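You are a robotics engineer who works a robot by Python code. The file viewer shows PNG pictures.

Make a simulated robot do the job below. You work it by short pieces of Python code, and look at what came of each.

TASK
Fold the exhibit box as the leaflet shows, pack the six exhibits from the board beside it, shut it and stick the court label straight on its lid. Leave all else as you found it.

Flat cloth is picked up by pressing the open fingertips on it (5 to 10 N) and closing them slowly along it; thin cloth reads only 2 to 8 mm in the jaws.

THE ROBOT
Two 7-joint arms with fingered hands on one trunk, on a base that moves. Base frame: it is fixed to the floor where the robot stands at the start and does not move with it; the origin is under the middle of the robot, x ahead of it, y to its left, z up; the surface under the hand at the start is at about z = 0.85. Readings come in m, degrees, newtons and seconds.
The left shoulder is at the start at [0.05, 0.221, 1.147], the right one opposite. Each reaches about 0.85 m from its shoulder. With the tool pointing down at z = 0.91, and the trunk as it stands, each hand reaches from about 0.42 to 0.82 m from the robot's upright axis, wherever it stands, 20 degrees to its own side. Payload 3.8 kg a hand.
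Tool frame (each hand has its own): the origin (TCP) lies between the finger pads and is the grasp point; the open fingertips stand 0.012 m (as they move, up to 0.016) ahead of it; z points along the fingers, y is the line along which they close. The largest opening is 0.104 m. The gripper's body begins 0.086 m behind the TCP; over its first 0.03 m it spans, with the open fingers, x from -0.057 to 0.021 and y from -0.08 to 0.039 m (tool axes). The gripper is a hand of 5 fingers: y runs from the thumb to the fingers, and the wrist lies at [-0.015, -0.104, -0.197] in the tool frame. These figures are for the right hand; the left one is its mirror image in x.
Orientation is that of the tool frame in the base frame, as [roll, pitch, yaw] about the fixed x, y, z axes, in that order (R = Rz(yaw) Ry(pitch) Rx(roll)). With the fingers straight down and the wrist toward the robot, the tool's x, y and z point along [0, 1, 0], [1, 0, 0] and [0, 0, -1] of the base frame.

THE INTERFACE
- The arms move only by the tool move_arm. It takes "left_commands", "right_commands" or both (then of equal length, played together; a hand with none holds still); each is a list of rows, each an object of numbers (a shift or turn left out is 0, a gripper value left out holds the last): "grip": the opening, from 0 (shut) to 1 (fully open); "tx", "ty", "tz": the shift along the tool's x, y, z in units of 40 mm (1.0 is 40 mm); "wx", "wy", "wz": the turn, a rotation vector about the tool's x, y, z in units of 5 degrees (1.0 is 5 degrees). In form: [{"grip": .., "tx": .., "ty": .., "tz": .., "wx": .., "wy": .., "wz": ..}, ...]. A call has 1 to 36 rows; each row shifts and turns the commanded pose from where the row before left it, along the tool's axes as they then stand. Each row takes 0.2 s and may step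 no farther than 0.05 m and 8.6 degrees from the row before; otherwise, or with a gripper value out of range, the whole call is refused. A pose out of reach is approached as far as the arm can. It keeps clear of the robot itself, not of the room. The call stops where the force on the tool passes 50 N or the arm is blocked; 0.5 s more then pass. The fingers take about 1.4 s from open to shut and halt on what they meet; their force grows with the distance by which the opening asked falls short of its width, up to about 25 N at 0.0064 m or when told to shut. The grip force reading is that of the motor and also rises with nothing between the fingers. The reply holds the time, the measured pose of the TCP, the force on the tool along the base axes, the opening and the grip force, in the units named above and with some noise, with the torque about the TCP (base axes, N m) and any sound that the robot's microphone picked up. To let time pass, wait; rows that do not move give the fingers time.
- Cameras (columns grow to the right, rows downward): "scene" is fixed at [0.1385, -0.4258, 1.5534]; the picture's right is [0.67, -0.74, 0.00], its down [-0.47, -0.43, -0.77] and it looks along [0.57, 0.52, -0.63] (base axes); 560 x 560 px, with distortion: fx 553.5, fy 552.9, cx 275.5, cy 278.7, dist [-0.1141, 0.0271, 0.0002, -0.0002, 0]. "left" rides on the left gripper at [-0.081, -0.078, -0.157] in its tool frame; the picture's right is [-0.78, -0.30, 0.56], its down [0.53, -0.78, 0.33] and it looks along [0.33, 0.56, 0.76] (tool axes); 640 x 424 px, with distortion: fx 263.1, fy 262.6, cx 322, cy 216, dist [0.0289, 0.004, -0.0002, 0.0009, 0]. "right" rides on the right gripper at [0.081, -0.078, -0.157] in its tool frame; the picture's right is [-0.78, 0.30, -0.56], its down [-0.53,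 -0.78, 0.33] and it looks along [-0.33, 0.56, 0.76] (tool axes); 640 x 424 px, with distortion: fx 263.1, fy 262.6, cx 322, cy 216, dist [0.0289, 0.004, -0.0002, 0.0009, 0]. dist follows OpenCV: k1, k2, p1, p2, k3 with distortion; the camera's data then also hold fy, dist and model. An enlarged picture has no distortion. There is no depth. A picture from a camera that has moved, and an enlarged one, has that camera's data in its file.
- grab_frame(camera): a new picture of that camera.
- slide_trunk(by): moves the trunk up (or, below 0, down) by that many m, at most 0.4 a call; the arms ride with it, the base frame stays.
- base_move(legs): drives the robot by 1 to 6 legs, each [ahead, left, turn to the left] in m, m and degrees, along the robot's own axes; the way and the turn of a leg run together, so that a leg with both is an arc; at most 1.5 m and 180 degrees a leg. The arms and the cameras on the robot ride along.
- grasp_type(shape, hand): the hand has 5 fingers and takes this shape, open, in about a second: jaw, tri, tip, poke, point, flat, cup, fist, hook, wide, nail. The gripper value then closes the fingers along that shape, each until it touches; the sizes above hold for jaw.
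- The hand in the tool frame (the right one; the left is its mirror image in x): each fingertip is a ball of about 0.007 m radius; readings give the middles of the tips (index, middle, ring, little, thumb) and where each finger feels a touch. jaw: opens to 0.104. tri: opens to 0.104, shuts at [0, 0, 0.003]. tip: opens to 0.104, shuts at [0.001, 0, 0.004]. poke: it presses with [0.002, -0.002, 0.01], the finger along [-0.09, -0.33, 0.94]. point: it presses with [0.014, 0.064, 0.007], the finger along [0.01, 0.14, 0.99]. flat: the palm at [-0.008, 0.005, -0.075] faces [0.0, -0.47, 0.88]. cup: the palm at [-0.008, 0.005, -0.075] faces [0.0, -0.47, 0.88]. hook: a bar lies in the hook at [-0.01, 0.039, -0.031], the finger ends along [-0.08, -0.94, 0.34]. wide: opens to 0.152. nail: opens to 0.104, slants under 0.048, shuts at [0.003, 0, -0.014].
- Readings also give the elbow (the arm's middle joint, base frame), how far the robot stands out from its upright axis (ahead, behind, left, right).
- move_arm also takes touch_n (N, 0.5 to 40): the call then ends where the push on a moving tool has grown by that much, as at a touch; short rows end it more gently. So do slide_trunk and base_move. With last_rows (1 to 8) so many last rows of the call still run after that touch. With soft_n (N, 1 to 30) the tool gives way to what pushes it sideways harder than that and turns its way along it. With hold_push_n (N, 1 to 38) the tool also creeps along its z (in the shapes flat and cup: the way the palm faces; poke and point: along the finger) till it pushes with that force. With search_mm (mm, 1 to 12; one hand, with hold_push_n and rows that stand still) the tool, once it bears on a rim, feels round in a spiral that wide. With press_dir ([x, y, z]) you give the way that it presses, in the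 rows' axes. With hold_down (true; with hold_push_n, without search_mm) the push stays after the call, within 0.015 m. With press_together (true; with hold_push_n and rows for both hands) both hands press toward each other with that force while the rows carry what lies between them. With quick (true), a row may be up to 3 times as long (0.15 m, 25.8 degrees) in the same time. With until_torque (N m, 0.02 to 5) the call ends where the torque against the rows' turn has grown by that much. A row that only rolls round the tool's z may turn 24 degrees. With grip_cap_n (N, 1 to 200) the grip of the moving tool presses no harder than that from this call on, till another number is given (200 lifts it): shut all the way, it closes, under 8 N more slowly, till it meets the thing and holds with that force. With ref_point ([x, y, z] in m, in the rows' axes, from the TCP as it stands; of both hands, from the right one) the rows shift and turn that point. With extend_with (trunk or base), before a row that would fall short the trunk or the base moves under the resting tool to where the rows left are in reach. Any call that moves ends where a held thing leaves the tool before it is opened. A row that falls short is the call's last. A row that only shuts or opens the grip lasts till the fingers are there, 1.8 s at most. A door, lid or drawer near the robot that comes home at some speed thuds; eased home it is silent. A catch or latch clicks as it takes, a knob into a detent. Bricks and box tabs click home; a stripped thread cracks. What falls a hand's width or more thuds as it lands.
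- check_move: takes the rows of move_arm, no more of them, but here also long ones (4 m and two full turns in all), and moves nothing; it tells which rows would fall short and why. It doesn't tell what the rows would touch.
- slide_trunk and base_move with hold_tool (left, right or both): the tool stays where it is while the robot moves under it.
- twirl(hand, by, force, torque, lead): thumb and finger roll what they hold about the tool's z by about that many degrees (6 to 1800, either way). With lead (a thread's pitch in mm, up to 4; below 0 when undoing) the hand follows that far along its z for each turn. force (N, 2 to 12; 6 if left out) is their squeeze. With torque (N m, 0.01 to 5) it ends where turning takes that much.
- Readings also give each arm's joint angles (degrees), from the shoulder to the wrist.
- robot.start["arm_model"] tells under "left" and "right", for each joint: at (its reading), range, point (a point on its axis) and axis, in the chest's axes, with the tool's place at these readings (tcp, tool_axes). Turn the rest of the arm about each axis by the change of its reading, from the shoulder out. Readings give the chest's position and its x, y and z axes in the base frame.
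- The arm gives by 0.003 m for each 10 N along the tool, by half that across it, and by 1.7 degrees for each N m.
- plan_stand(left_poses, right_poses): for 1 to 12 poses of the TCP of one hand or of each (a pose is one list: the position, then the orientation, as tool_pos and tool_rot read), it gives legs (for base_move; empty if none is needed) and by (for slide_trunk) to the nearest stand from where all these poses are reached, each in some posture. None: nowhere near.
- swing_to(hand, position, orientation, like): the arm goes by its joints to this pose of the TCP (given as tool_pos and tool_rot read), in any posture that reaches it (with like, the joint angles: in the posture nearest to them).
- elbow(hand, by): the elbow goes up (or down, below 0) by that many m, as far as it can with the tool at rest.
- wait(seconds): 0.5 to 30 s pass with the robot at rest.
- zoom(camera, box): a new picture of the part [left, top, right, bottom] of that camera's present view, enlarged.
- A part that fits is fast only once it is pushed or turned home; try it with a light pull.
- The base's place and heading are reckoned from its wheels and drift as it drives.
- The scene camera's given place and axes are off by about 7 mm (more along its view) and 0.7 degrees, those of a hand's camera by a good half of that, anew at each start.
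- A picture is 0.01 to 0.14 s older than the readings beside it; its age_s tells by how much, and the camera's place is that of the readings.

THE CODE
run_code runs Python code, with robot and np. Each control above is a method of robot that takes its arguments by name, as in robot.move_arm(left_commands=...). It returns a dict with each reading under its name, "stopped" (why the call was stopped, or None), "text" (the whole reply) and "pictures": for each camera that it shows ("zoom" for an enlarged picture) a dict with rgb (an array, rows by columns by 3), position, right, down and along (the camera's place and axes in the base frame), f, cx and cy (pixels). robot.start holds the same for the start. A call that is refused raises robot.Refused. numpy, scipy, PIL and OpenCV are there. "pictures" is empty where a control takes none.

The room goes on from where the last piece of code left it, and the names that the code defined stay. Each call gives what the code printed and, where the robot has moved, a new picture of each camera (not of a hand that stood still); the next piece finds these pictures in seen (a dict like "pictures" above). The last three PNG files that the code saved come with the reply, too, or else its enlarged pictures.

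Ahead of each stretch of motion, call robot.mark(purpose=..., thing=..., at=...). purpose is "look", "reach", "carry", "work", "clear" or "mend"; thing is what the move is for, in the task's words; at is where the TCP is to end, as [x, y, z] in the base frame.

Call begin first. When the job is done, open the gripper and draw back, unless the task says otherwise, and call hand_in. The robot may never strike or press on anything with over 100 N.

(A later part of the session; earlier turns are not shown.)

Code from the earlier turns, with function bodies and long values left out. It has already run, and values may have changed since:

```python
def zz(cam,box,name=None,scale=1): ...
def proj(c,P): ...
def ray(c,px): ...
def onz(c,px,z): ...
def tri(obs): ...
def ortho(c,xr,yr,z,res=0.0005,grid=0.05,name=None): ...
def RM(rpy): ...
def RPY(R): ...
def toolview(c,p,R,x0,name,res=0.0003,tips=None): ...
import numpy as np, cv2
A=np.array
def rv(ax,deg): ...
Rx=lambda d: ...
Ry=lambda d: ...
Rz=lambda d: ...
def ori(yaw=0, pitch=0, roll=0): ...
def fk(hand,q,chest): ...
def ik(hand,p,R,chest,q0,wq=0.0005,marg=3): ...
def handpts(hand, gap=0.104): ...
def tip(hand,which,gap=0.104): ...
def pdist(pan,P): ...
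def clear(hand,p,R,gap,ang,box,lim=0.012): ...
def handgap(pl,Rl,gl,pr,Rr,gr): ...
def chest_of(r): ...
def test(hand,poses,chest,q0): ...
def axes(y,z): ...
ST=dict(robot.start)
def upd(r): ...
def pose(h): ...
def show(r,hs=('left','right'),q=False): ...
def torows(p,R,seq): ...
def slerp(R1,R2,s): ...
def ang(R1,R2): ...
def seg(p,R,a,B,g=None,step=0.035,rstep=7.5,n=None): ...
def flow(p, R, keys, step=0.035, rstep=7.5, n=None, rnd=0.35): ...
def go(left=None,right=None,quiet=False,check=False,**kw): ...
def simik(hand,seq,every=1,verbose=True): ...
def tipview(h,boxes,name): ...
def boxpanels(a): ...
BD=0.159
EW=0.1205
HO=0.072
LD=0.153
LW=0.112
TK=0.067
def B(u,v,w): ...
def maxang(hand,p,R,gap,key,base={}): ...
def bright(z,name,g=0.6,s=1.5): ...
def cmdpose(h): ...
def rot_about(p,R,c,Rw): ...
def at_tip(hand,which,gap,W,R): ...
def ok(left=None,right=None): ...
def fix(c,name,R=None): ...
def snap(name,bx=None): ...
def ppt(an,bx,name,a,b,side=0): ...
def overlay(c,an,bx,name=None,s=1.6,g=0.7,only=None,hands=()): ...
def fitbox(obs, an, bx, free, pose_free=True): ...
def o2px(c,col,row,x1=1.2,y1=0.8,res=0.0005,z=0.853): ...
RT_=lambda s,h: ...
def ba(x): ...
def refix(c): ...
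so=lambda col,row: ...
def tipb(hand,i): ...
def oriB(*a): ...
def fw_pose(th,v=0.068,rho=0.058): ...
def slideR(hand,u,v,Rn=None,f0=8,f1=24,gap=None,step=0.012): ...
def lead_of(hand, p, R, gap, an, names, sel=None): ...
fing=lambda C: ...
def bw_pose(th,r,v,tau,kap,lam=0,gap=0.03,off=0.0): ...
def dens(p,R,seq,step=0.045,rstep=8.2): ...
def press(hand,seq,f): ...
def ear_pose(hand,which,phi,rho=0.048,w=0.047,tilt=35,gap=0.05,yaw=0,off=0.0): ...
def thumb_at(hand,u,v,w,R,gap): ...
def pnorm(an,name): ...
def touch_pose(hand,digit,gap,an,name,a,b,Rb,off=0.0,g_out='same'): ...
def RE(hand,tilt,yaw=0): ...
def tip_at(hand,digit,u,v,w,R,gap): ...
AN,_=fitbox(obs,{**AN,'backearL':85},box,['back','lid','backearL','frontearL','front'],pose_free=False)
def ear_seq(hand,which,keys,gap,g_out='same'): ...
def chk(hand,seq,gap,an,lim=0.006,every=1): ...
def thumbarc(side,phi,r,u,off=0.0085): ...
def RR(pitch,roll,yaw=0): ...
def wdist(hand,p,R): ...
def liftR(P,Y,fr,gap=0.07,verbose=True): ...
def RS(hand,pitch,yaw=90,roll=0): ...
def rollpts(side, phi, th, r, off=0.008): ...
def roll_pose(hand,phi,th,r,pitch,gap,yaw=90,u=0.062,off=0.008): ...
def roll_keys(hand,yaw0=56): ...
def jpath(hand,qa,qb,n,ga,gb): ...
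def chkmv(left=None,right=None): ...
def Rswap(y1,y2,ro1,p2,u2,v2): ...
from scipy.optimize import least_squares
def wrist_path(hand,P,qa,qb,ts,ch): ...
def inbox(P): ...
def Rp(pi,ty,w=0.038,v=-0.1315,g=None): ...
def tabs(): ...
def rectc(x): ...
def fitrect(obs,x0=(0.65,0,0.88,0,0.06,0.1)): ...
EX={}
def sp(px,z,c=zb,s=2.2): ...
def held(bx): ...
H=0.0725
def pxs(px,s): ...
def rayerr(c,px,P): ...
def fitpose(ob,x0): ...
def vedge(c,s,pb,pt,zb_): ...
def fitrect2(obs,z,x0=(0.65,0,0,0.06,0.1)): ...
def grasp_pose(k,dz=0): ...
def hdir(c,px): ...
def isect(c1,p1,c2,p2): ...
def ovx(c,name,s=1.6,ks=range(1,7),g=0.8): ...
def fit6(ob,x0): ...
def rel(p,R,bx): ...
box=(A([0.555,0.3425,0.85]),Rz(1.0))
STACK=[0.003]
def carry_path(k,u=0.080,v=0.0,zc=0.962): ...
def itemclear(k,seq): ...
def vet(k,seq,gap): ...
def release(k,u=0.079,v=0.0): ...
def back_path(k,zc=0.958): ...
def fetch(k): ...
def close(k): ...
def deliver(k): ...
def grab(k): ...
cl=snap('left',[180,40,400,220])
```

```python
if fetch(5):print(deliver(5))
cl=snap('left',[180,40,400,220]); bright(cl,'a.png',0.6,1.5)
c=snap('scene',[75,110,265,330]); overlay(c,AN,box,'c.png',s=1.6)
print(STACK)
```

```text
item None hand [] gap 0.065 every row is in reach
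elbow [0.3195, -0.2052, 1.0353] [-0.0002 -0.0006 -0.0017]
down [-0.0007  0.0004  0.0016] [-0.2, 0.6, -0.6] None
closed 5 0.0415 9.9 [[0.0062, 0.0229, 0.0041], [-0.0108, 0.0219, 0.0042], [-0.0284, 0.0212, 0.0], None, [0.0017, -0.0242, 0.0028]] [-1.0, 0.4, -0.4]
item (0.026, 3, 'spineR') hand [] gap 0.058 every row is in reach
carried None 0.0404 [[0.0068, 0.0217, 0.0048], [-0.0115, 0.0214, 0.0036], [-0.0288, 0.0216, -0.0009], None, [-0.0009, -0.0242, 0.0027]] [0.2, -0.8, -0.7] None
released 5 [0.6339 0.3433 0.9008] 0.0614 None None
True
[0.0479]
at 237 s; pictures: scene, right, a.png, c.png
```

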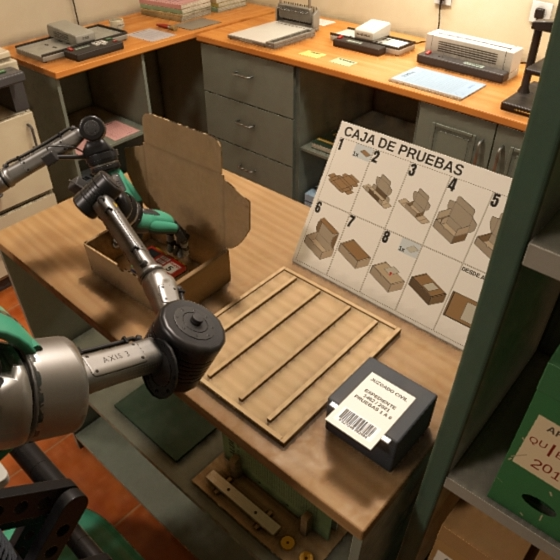

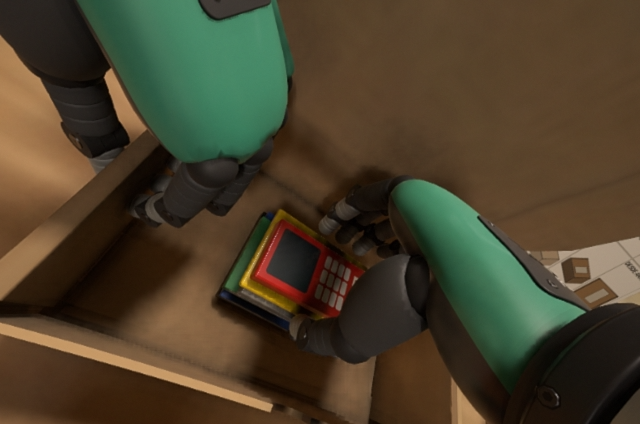

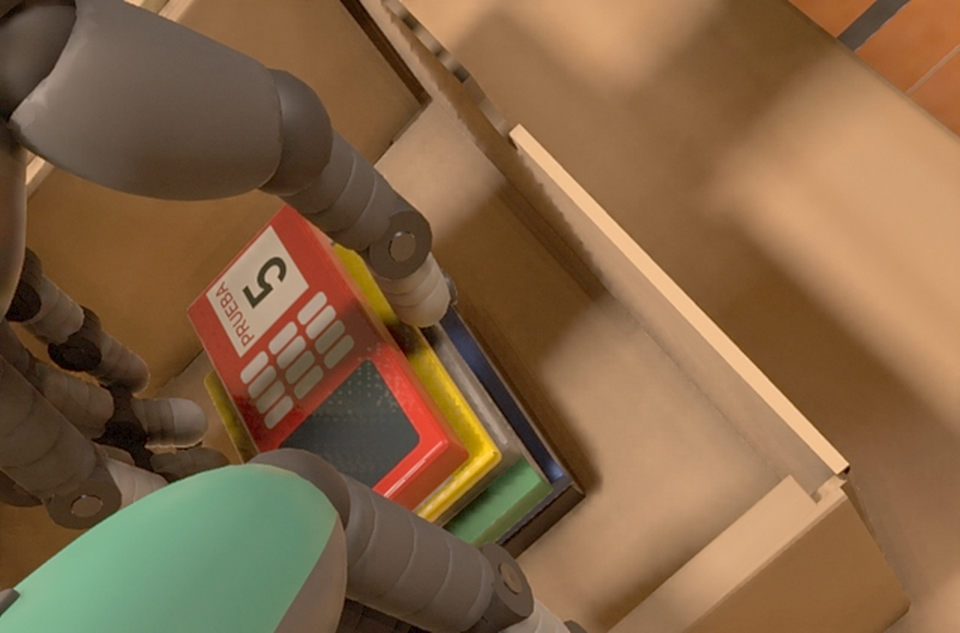

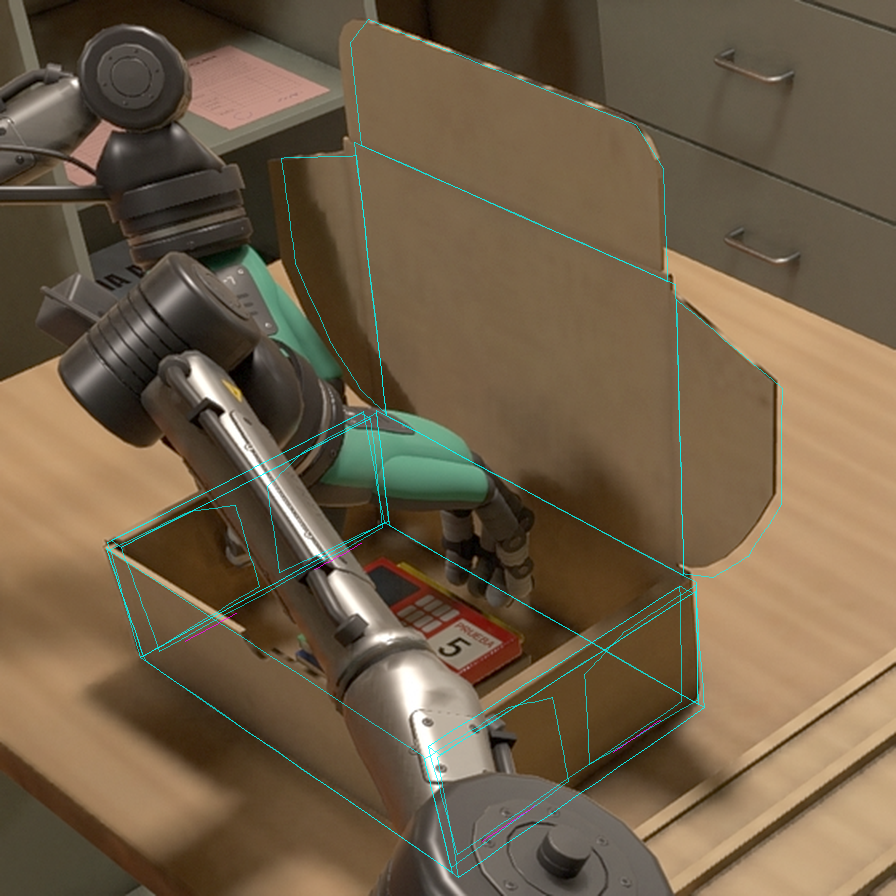

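```python
robot.mark(purpose='clear',thing='left wall of the exhibit box',at=pose('left')[0].tolist())
r=upd(robot.move_arm(left_commands=[{'grip':0.045/0.104}]));show(r);print(r.get('heard'),r.get('left_touch'))
print([np.round(tipb('left',i),3) for i in range(5)])
c=snap('scene',[75,110,265,330]); overlay(c,AN,box,'c.png',s=1.6)
cr=snap('right'); overlay(cr,AN,box,'b.png',s=1.6)
cl=snap('left'); overlay(cl,AN,box,'a.png',s=1.6)
```

```text
t 239.4 stopped: None []
  left [0.6259, 0.4785, 0.895] [-169.1, 3.9, -7.0] F [-0.7, -0.3, -0.5] T [0.0, 0.0, 0.0] gap 0.0447 gf 0.1 
  right [0.634, 0.3435, 0.9009] [180.0, -0.1, 91.0] F [-0.1, 0.4, -1.4] T [0.01, -0.01, -0.01] gap 0.0604 gf 0.1 
  >> ["left joints allow a turn about the tool's z of: [110.0, -120.0]", 'stops so far: 1, the hardest at 53 N']
None None
[array([0.062, 0.107, 0.036]), array([0.079, 0.106, 0.035]), array([0.094, 0.102, 0.038]), array([0.112, 0.096, 0.048]), array([0.078, 0.164, 0.048])]
at 239 s; pictures: scene, left, c.png, b.png, a.png
```

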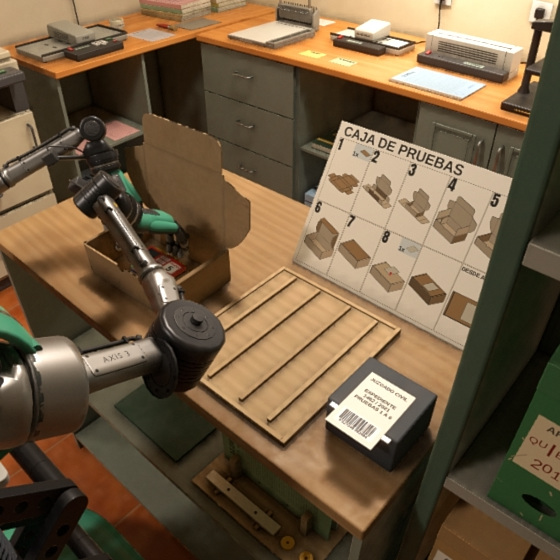

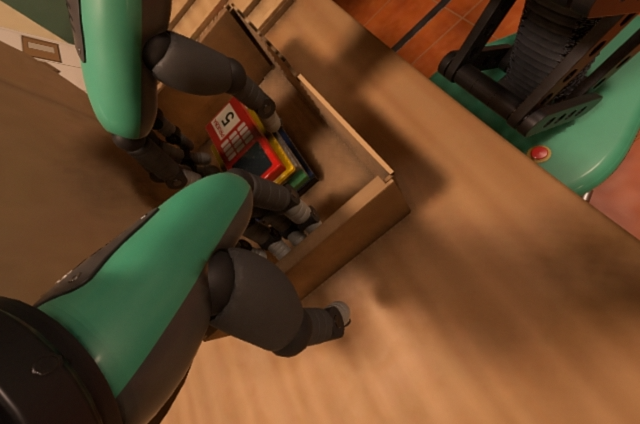

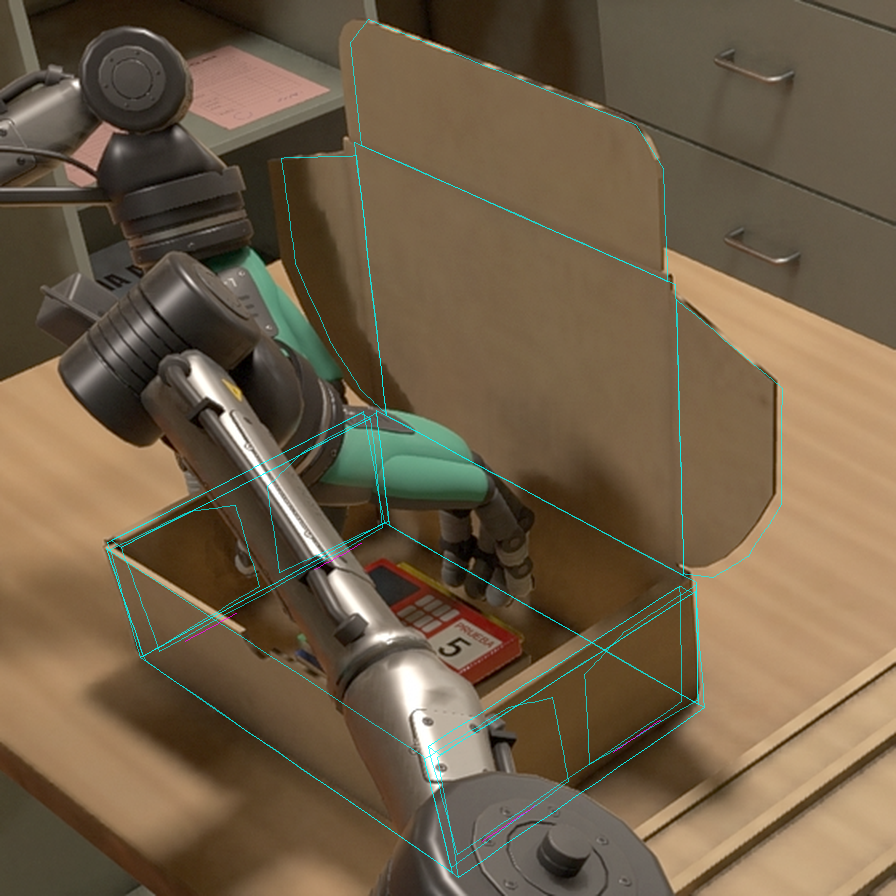

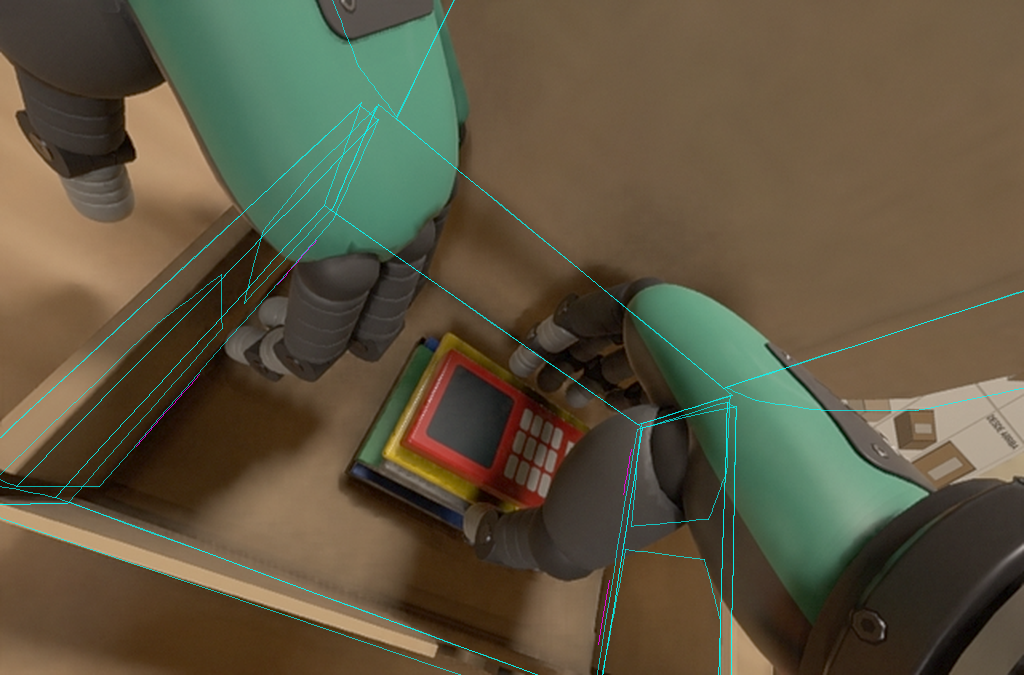

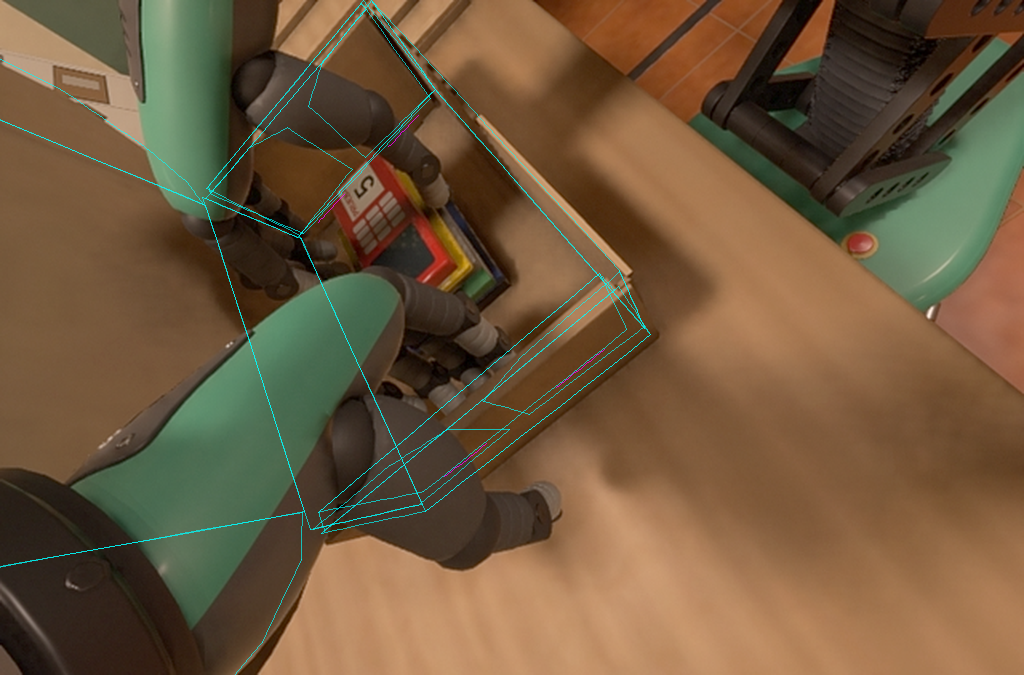

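```python
obs=[(c,pxs((268,160),1.6),'dustL',0.126,0.064,1),(c,pxs((777,381),1.6),'dustR',0.126,0.064,1),(c,pxs((774,500),1.6),'dustR',0.067,0.064,1),(c,pxs((345,140),1.6),'lid',LW,LD,1),(c,pxs((669,277),1.6),'lid',-LW,LD,1),
     (c,pxs((702,706),1.6),'sideR',BD,0,-1),(c,pxs((140,655),1.6),'front',EW,0,-1),(cl,pxs((659,336),1.6),'sideL',0,0,-1),(cl,pxs((326,544),1.6),'sideL',BD,HO,-1)]
res=fitbox(obs,AN,box,['back','lid']);print(res)
```

```text
pose [  0.5399   0.3164 -20.1185] {'back': 105.2, 'lid': 0.1} res [38.9 58.  68.1 35.5 48.5 89.1 57.2 98.3 32.7]
({'front': 87, 'back': np.float64(105.2200387003967), 'lid': np.float64(0.10251245512494508), 'dustL': np.float64(0.5416690077823599), 'backearL': 90, 'frontearL': 90, 'backearR': 90, 'frontearR': 90, 'sideR': 90, 'sideL': 90, 'spineL': 90, 'innerL': 90, 'spineR': 90, 'innerR': 90}, (array([0.5399, 0.3164, 0.85  ]), array([[ 0.939,  0.344,  0.   ],
       [-0.344,  0.939,  0.   ],
       [ 0.   ,  0.   ,  1.   ]])))
at 239 s; pictures: none, as the robot has not moved
```

```python
def fitb(obs,an,bx,free,pose_free=True):
    y0=np.degrees(np.arctan2(bx[1][1,0],bx[1][0,0]))
    def un(x):
        b=(A([x[0],x[1],0.85]),Rz(x[2])) if pose_free else bx
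        return {**an,**dict(zip(free,[float(v) for v in x[3:]]))},b
    def f(x):
        a,b=un(x);pans=boxpanels(a);out=[]
        for cam,px,nm,aa,bb,sd in obs:
            o,ex,ey,_=pans[nm];P=b[0]+b[1]@(o+aa*ex+bb*ey+sd*0.0015*pnorm(a,nm));out+=list(rayerr(cam,px,P)*1000)
        return np.r_[out,(x[:3]-[bx[0][0],bx[0][1],y0])*[10,10,0.05]]
    s=least_squares(f,[bx[0][0],bx[0][1],y0]+[an.get(k,0) for k in free],x_scale=[.01,.01,1]+[1]*len(free))
    a,b=un(s.x);print('pose',np.round(s.x[:3],4),{k:round(a[k],1) for k in free},'res',np.round(np.linalg.norm(s.fun[:-3].reshape(-1,3),axis=1),1));return a,b
a_,b_=fitb(obs,AN,box,['back','lid'])
```

```text
pose [0.5555 0.3449 1.8533] {'back': 88.1, 'lid': -2.8} res [1.4 0.8 0.1 0.6 1.4 1.7 3.5 1.6 1.1]
at 239 s; pictures: none, as the robot has not moved
```

```python
AN,box=a_,b_
def onpanel(an,nm,a,b,off=0.0):
    o,ex,ey,_=boxpanels(an)[nm];return B(*(o+a*ex+b*ey+off*pnorm(an,nm)))
Rtilt=box[1]@Ry(4.7)@RE('right',50)
hp=onpanel(AN,'dustR',0.112,0.012)-Rtilt@A([0,0,0.003])
pr,Rr_=pose('right');pl,Rl=pose('left')
kr=[(pr+A([0,-0.003,0.04]),Rr_,0.06),(B(0.082,-0.07,0.125),box[1]@RE('right',10),0.06),(B(0.095,-0.17,0.18),box[1]@RE('right',32),0.05),(hp-Rtilt@A([0,0.025,0.085]),Rtilt,0.045),(hp-Rtilt@A([0,0,0.055]),Rtilt,0.04),(hp-Rtilt@A([0,0,0.02]),Rtilt,0.035)]
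def tuckpose(th,r_,v=-0.045,pitch=22,gap=0.05,off=0.0,an=None):
    an={**(an or AN),'tuck':th};return touch_pose('left','index',gap,an,'tuck',v,r_,ori(0,pitch),off)
t0=tuckpose(0,0.050,off=0.012)
kl=[(pl+A([0,0.002,0.05]),Rl,0.045),(B(0.068,0.135,0.16),RS('left',0,75),0.045),(B(0.07,0.085,0.26),RS('left',10,42),0.05),(B(0.10,0.01,0.315),RS('left',20,12),0.05),(t0[0]+A([-0.008,0.004,0.036]),t0[1],0.05),(t0[0]+A([0,0,0.012]),t0[1],0.05)]
n=17
sr=flow(pr,Rr_,kr,n=n);sl=flow(pl,Rl,kl,n=n)
for i in range(n):
    print(i,np.round(inbox(sr[i][0]),3),{k:v[0] for k,v in clear('right',*sr[i],AN,box,0.012).items()},'|',np.round(inbox(sl[i][0]),3),round(float(wdist('left',*sl[i][:2])),2),{k:v[0] for k,v in clear('left',*sl[i],AN,box,0.012).items()},round(float(handgap(*sl[i],*sr[i])),3))
print(clear('right',hp,Rtilt,0.003,AN,box,0.01))
TK_=[tuckpose(th,r_) for th,r_ in ((0,0.05),(15,0.05),(30,0.05),(45,0.049),(60,0.048),(75,0.047),(90,0.046),(101,0.046))]
for s,th in zip(TK_,(0,15,30,45,60,75,90,101)):print(th,clear('left',*s,{**AN,'tuck':th},box,0.006),clear('right',hp,Rtilt,0.003,{**AN,'tuck':th},box,0.01).get('tuck'),round(float(handgap(*s,hp,Rtilt,0.003)),3))
print(chkmv(left=sl+[t0]+TK_,right=sr+[(hp,Rtilt,0.02)]))
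CH=chest_of(ST);simik('left',sl+TK_,4);simik('right',sr,4)
```

```text
0 [ 0.078 -0.006  0.074] {} | [0.075 0.133 0.079] 0.54 {'frontearL': 8, 'sideL': 11, 'spineL': 4, 'innerL': 3} 0.056
1 [ 0.079 -0.013  0.093] {} | [0.074 0.133 0.105] 0.53 {} 0.067
2 [ 0.08  -0.032  0.104] {} | [0.072 0.134 0.123] 0.52 {} 0.079
3 [ 0.081 -0.052  0.115] {} | [0.07  0.134 0.14 ] 0.51 {} 0.099
4 [ 0.083 -0.072  0.126] {} | [0.069 0.132 0.159] 0.49 {} 0.121
5 [ 0.085 -0.092  0.137] {} | [0.068 0.125 0.179] 0.48 {} 0.143
6 [ 0.087 -0.112  0.148] {} | [0.069 0.115 0.201] 0.46 {} 0.164
7 [ 0.09  -0.132  0.159] {} | [0.069 0.104 0.222] 0.45 {} 0.185
8 [ 0.093 -0.151  0.17 ] {} | [0.07  0.093 0.243] 0.43 {} 0.207
9 [ 0.1   -0.166  0.183] {} | [0.073 0.079 0.261] 0.42 {} 0.216
10 [ 0.111 -0.176  0.198] {} | [0.079 0.063 0.276] 0.41 {} 0.214
11 [ 0.125 -0.182  0.215] {} | [0.086 0.046 0.289] 0.4 {} 0.206
12 [ 0.139 -0.187  0.231] {} | [0.093 0.029 0.301] 0.4 {} 0.198
13 [ 0.154 -0.187  0.239] {} | [0.103 0.011 0.311] 0.41 {} 0.185
14 [ 0.167 -0.175  0.229] {} | [ 0.125 -0.009  0.309] 0.43 {} 0.164
15 [ 0.173 -0.159  0.215] {} | [ 0.152 -0.03   0.303] 0.45 {'tuck': 12} 0.112
16 [ 0.172 -0.142  0.2  ] {} | [ 0.167 -0.039  0.278] 0.46 {'tuck': 7} 0.075
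{'lid': (4, (6, 9, 4)), 'dustR': (0, (-43, 9, -12))}
0 {'tuck': (-7, (11, 35, -15))} None 0.071
15 {'tuck': (-3, (43, 32, -15))} None 0.081
30 {'tuck': (0, (11, 32, 4))} None 0.09
45 {'tuck': (0, (11, 32, 4))} None 0.099
60 {'tuck': (0, (11, 32, 4))} None 0.097
75 {'tuck': (0, (11, 32, 4))} None 0.092
90 {'tuck': (0, (11, 32, 4))} None 0.087
101 {'tuck': (0, (11, 32, 4))} None 0.083
every row is in reach
0 [ 72.  48. -54.  84.  97. -96. -63.] err 0.000 0.0 [0.37 0.67 1.07]
4 [ 75.  62. -52.  97. 106. -82. -41.] err 0.000 0.0 [0.32 0.71 1.11]
8 [ 82.  67. -50. 112.  95. -70.  -2.] err 0.000 0.0 [0.3  0.72 1.13]
12 [ 95.  56. -59. 119.  65. -77.  43.] err 0.000 0.0 [0.36 0.69 1.16]
16 [103.  35. -76. 105.  43. -84.  68.] err 0.000 0.0 [0.42 0.61 1.18]
20 [107.  39. -82. 116.  45. -87.  77.] err 0.000 0.0 [0.41 0.63 1.19]
24 [107.  42. -87. 123.  42. -86.  83.] err 0.000 0.0 [0.4  0.64 1.19]
0 [ 83.   9. -79.  93.  39. -92.  77.] err 0.000 0.0 [0.46 0.01 1.08]
4 [ 88.  28. -77. 107.  51. -82.  79.] err 0.000 0.0 [ 0.44 -0.09  1.11]
8 [ 84.  49. -68. 114.  64. -65.  72.] err 0.000 0.0 [ 0.38 -0.18  1.11]
12 [ 80.  51. -57. 100.  85. -57.  60.] err 0.000 0.0 [ 0.37 -0.19  1.1 ]
16 [ 77.  42. -58.  92.  81. -52.  61.] err 0.000 0.0 [ 0.4  -0.15  1.08]
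at 239 s; pictures: scene
```

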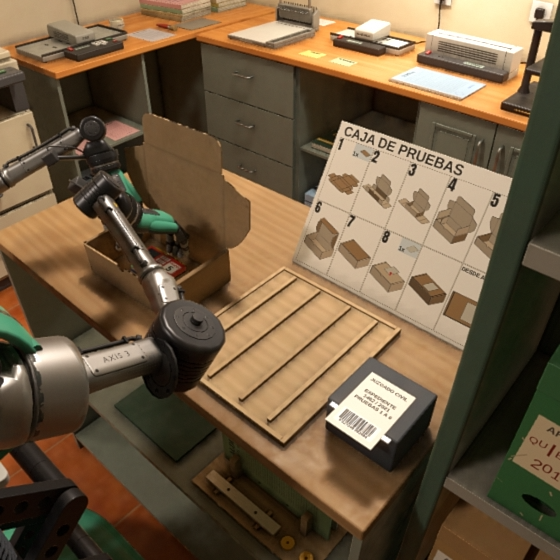

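```python
kl[0]=(pl+A([0,-0.009,0.05]),Rl,0.045);kl[3]=(B(0.10,0.01,0.322),)+kl[3][1:];kl[4]=(t0[0]+A([-0.004,0.004,0.043]),t0[1],0.05);kl[5]=(t0[0]+A([0.002,0,0.014]),t0[1],0.05)
sl=flow(pl,Rl,kl,n=n)+[(t0[0]+A([0.002,0,0.003]),t0[1],0.05)];sr=flow(pr,Rr_,kr,n=n)+[(hp,Rtilt,0.035)]
print([(i,{k:v[0] for k,v in c.items()}) for i,c in ((i,clear('left',*s,AN,box,0.012)) for i,s in enumerate(sl)) if c],chkmv(left=sl,right=sr))
robot.mark(purpose='reach',thing='lid of the exhibit box (tuck flap, right flap)',at=sl[-1][0].tolist())
r=go(left=sl,right=sr);print(r.get('heard'))
c=snap('scene',[75,70,305,330]); overlay(c,AN,box,'c.png',s=1.6)
cr=snap('right'); overlay(cr,AN,box,'b.png',s=1.6)
cl=snap('left'); overlay(cl,AN,box,'a.png',s=1.6)
```

```text
[(0, {'spineL': 12, 'innerL': 10}), (16, {'tuck': 10}), (17, {'tuck': 6})] every row is in reach
t 244.1 stopped: None []
  left [0.7267, 0.3102, 1.1191] [158.1, -0.1, 91.7] F [0.2, 0.5, 0.0] T [0.0, -0.03, -0.01] gap 0.0492 gf 0.1 
  right [0.7324, 0.2237, 1.0343] [-172.9, -49.7, 86.1] F [0.3, -0.2, -0.6] T [0.03, 0.0, 0.0] gap 0.0352 gf 0.1 
  >> ["left joints allow a turn about the tool's z of: [150.0, -130.0]", "right joints allow a turn about the tool's z of: [110.0, -110.0]", 'stops so far: 1, the hardest at 53 N']
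    left off aim [ 0.8 -1.2  0.3] 0.2
    right off aim [ 2.2 -0.5 -3.2] 0.3
None
at 244 s; pictures: scene, right, left, c.png, b.png, a.png
```

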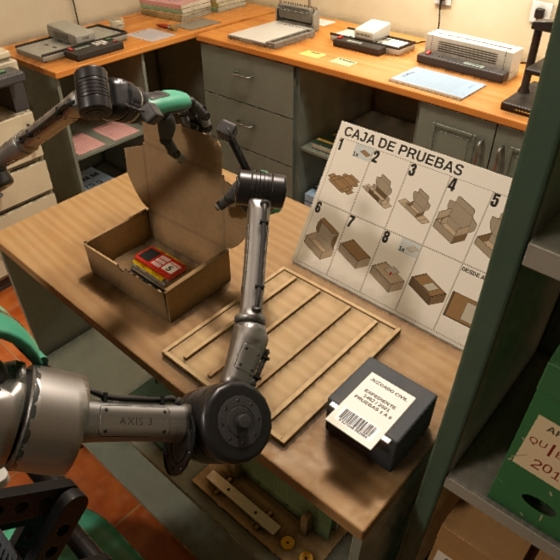

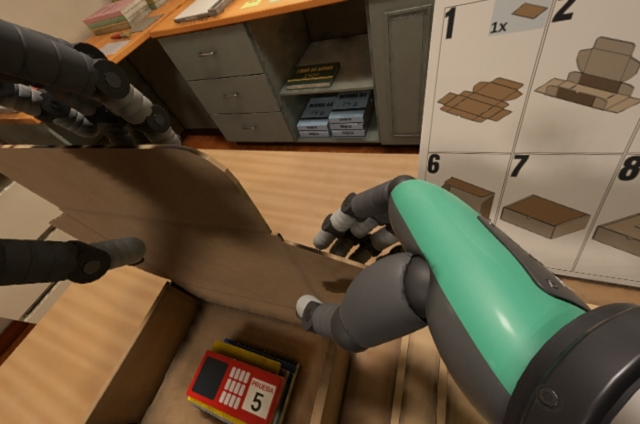

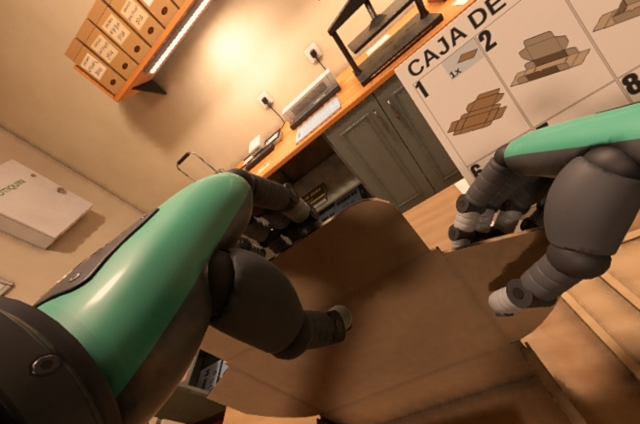

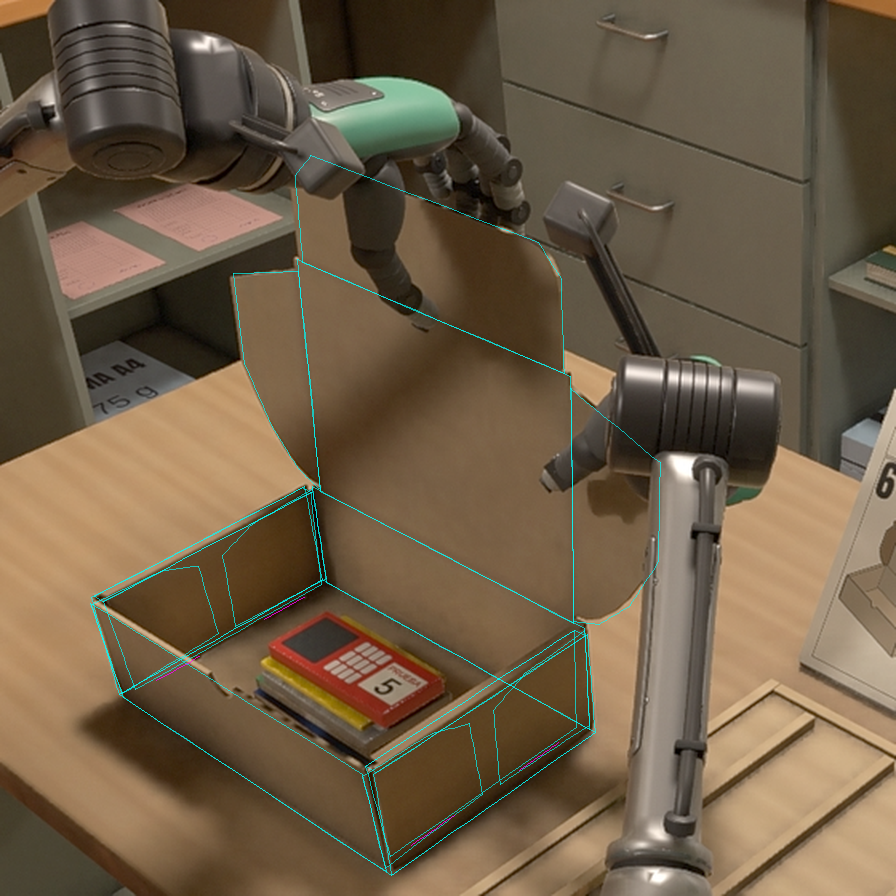

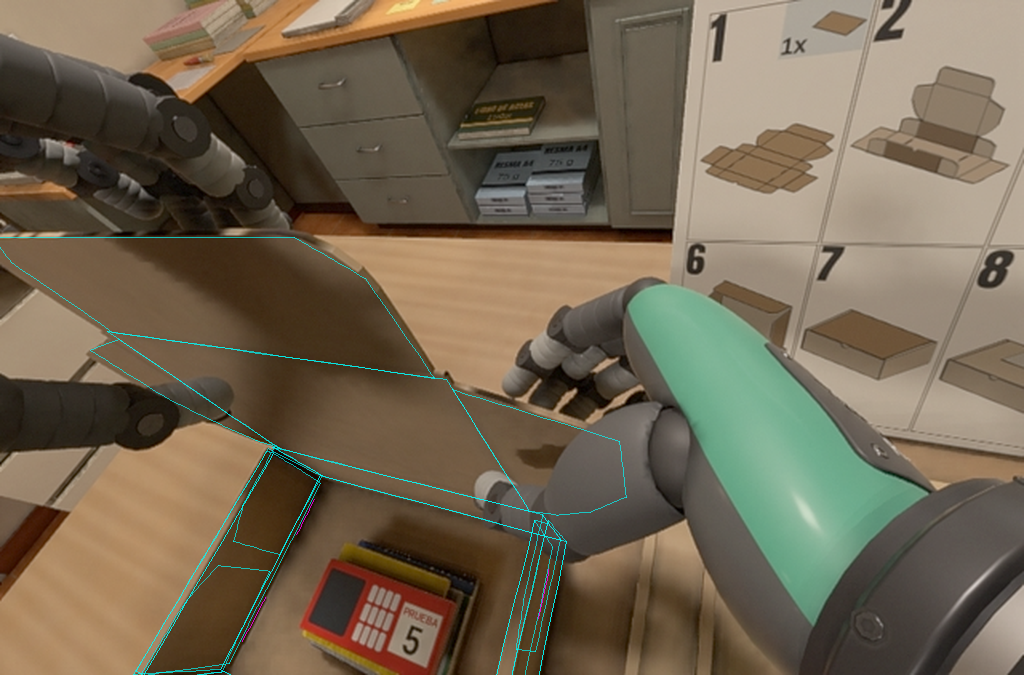

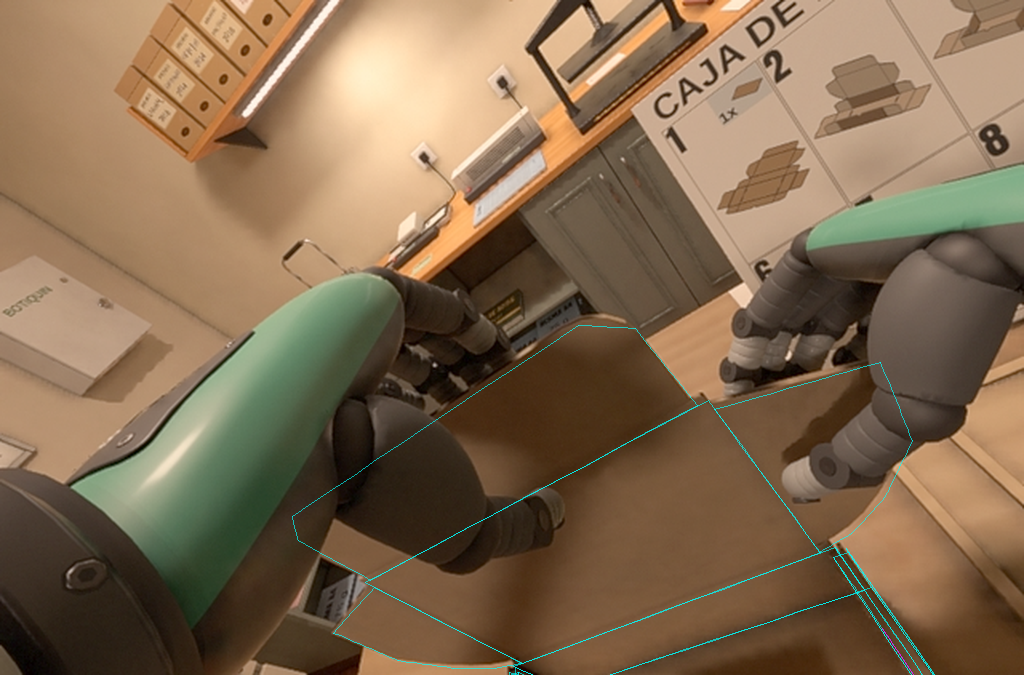

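```python
robot.mark(purpose='work',thing='tuck flap of the exhibit box',at=TK_[-1][0].tolist())
r=go(right=[(hp,Rtilt,0.02)],quiet=True)
r=upd(robot.move_arm(right_commands=[{'grip':0.0}],grip_cap_n=15));show(r,('right',))
seq=[(s[0],s[1],None) for s in TK_]
r=go(left=seq[:5])
c=snap('scene',[75,70,305,330]); overlay(c,{**AN,'tuck':60},box,'c.png',s=1.6)
cr=snap('right'); overlay(cr,{**AN,'tuck':60},box,'b.png',s=1.6)
```

```text
t 246.5 stopped: None [('right_touch', [[0.0054, 0.0006, 0.0047], [-0.0107, -0.0002, 0.0033], [-0.0264, -0.0003, 0.0006], [-0.0432, -0.0025, -0.0122], [-0.0002, -0.003, 0.002]])]
  right [0.7293, 0.2236, 1.0371] [-172.7, -49.8, 86.4] F [0.9, 1.3, 0.7] T [0.0, -0.03, 0.05] gap 0.0 gf 14.9 
  >> ["right joints allow a turn about the tool's z of: [110.0, -110.0]", 'stops so far: 1, the hardest at 53 N']
t 248.0 stopped: None [('left_touch', [[-0.0067, 0.0304, 0.0045], [0.0108, 0.0282, 0.0042], [0.0271, 0.027, 0.0002], None, None]), ('right_touch', [[0.0048, -0.0053, 0.0043], [-0.0123, -0.0014, 0.0039], [-0.0279, 0.0005, 0.001], [-0.0444, 0.0002, -0.0109], [-0.0001, -0.007, 0.0013]]), ('heard', 'click, click, click, click, click, click, click, click')]
  left [0.6649, 0.3102, 1.1041] [157.5, 0.1, 92.1] F [4.0, -0.7, 4.3] T [0.04, -0.07, -0.08] gap 0.053 gf 0.1 
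  right [0.727, 0.2244, 1.0359] [-173.1, -49.9, 87.0] F [-4.2, 0.9, -0.4] T [0.05, -0.15, 0.14] gap 0.0 gf 14.8 
  >> ["left joints allow a turn about the tool's z of: [230.0, -110.0]", 'heard: click, click, click, click, click, click, click, click', 'stops so far: 1, the hardest at 53 N']
    left off aim [0.1 0.7 2.2] 0.6
at 248 s; pictures: scene, right, left, c.png, b.png
```

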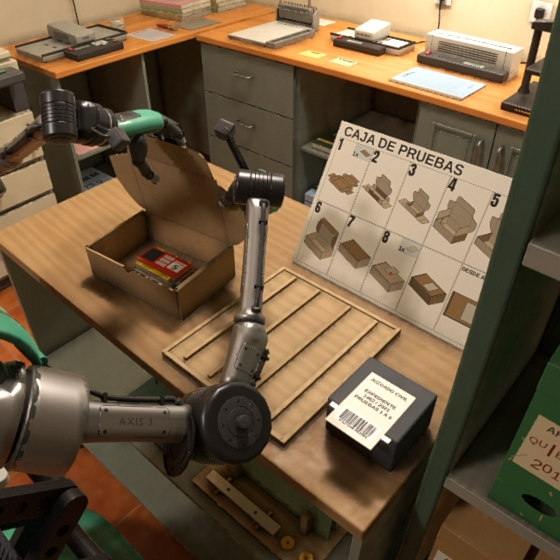

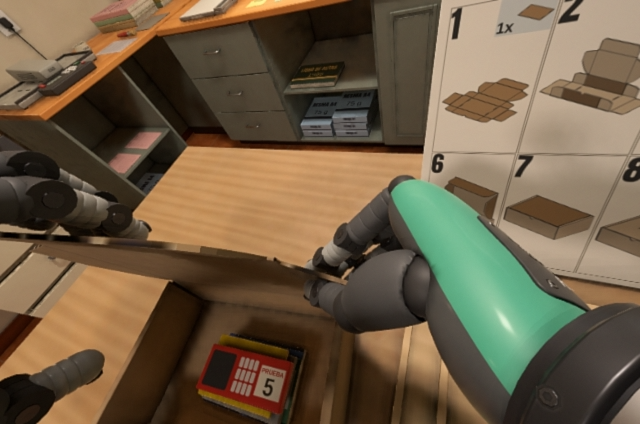

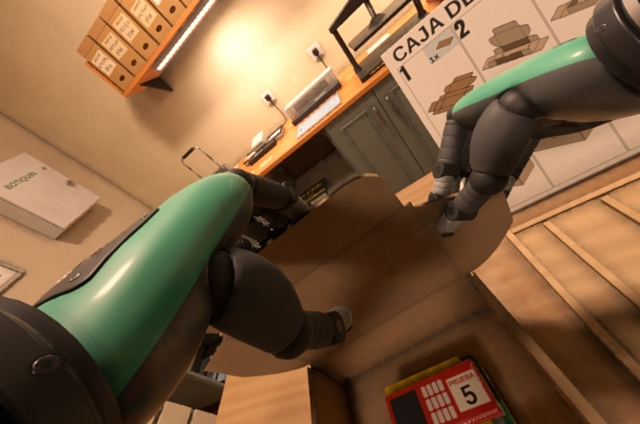

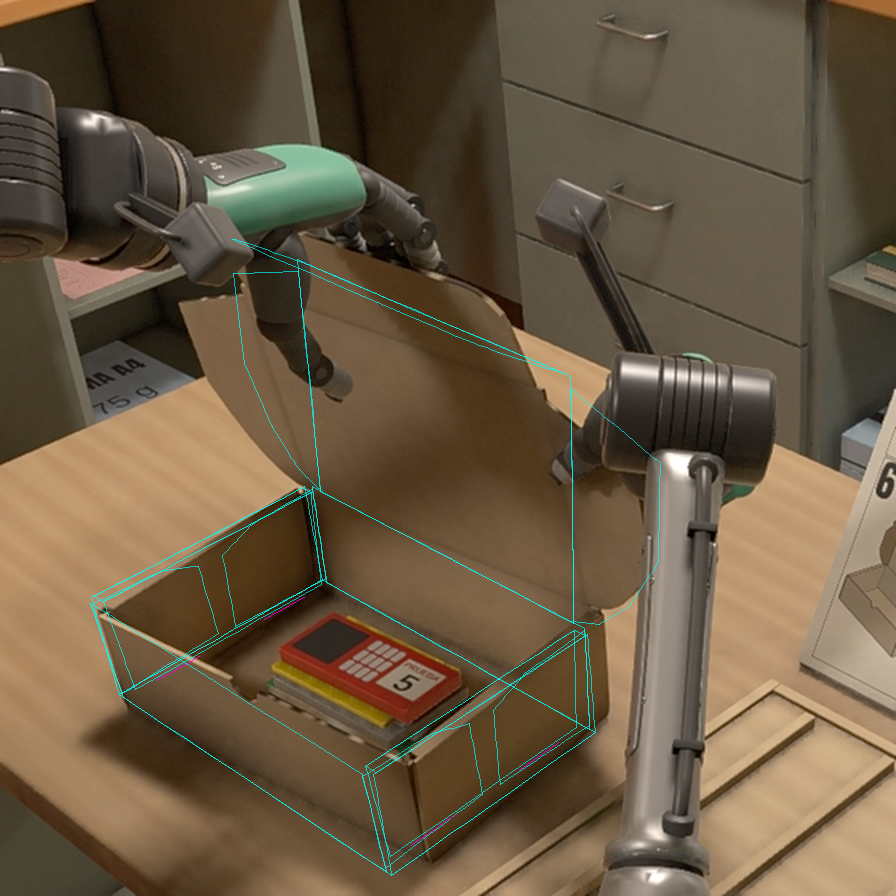

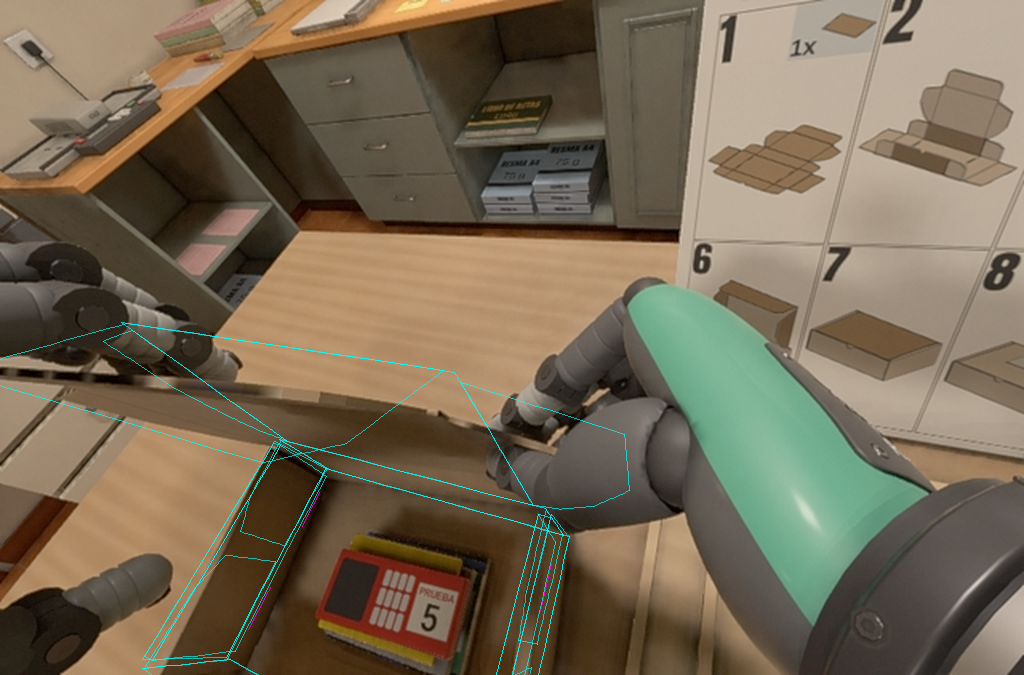

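```python
cl=snap('left'); bright(cl,'a.png',0.7,1.6)
z=snap('scene',[130,120,250,240]); bright(z,'b.png',0.7,1.6)
obs=[(c,pxs((430,861),1.6),'sideR',0,0,-1),(c,pxs((610,722),1.6),'sideR',BD,0,-1),(c,pxs((98,612),1.6),'front',EW,H,-1),(c,pxs((178,302),1.6),'dustL',0.126,0.064,1),(c,pxs((540,390),1.6),'lid',-LW,LD,0),(cr,pxs((437,413),1.6),'lid',-LW,LD,0),
     (c,pxs((503,310),1.6),'tuck',-0.106,0.052,0),(c,pxs((316,492),1.6),'back',LW,H,1),(cr,pxs((255,392),1.6),'tuck',-0.09,TK,0)]
a_,b_=fitb(obs,{**AN,'tuck':20,'lid':10},box,['back','lid','tuck'])
overlay(c,a_,b_,'c.png',s=1.6)
```

```text
pose [0.5629 0.3343 7.0115] {'back': 85.1, 'lid': 14.9, 'tuck': 9.4} res [3.6 3.9 2.4 2.6 2.1 1.6 2.8 0.9 7. ]
at 248 s; pictures: a.png, b.png, c.png
```

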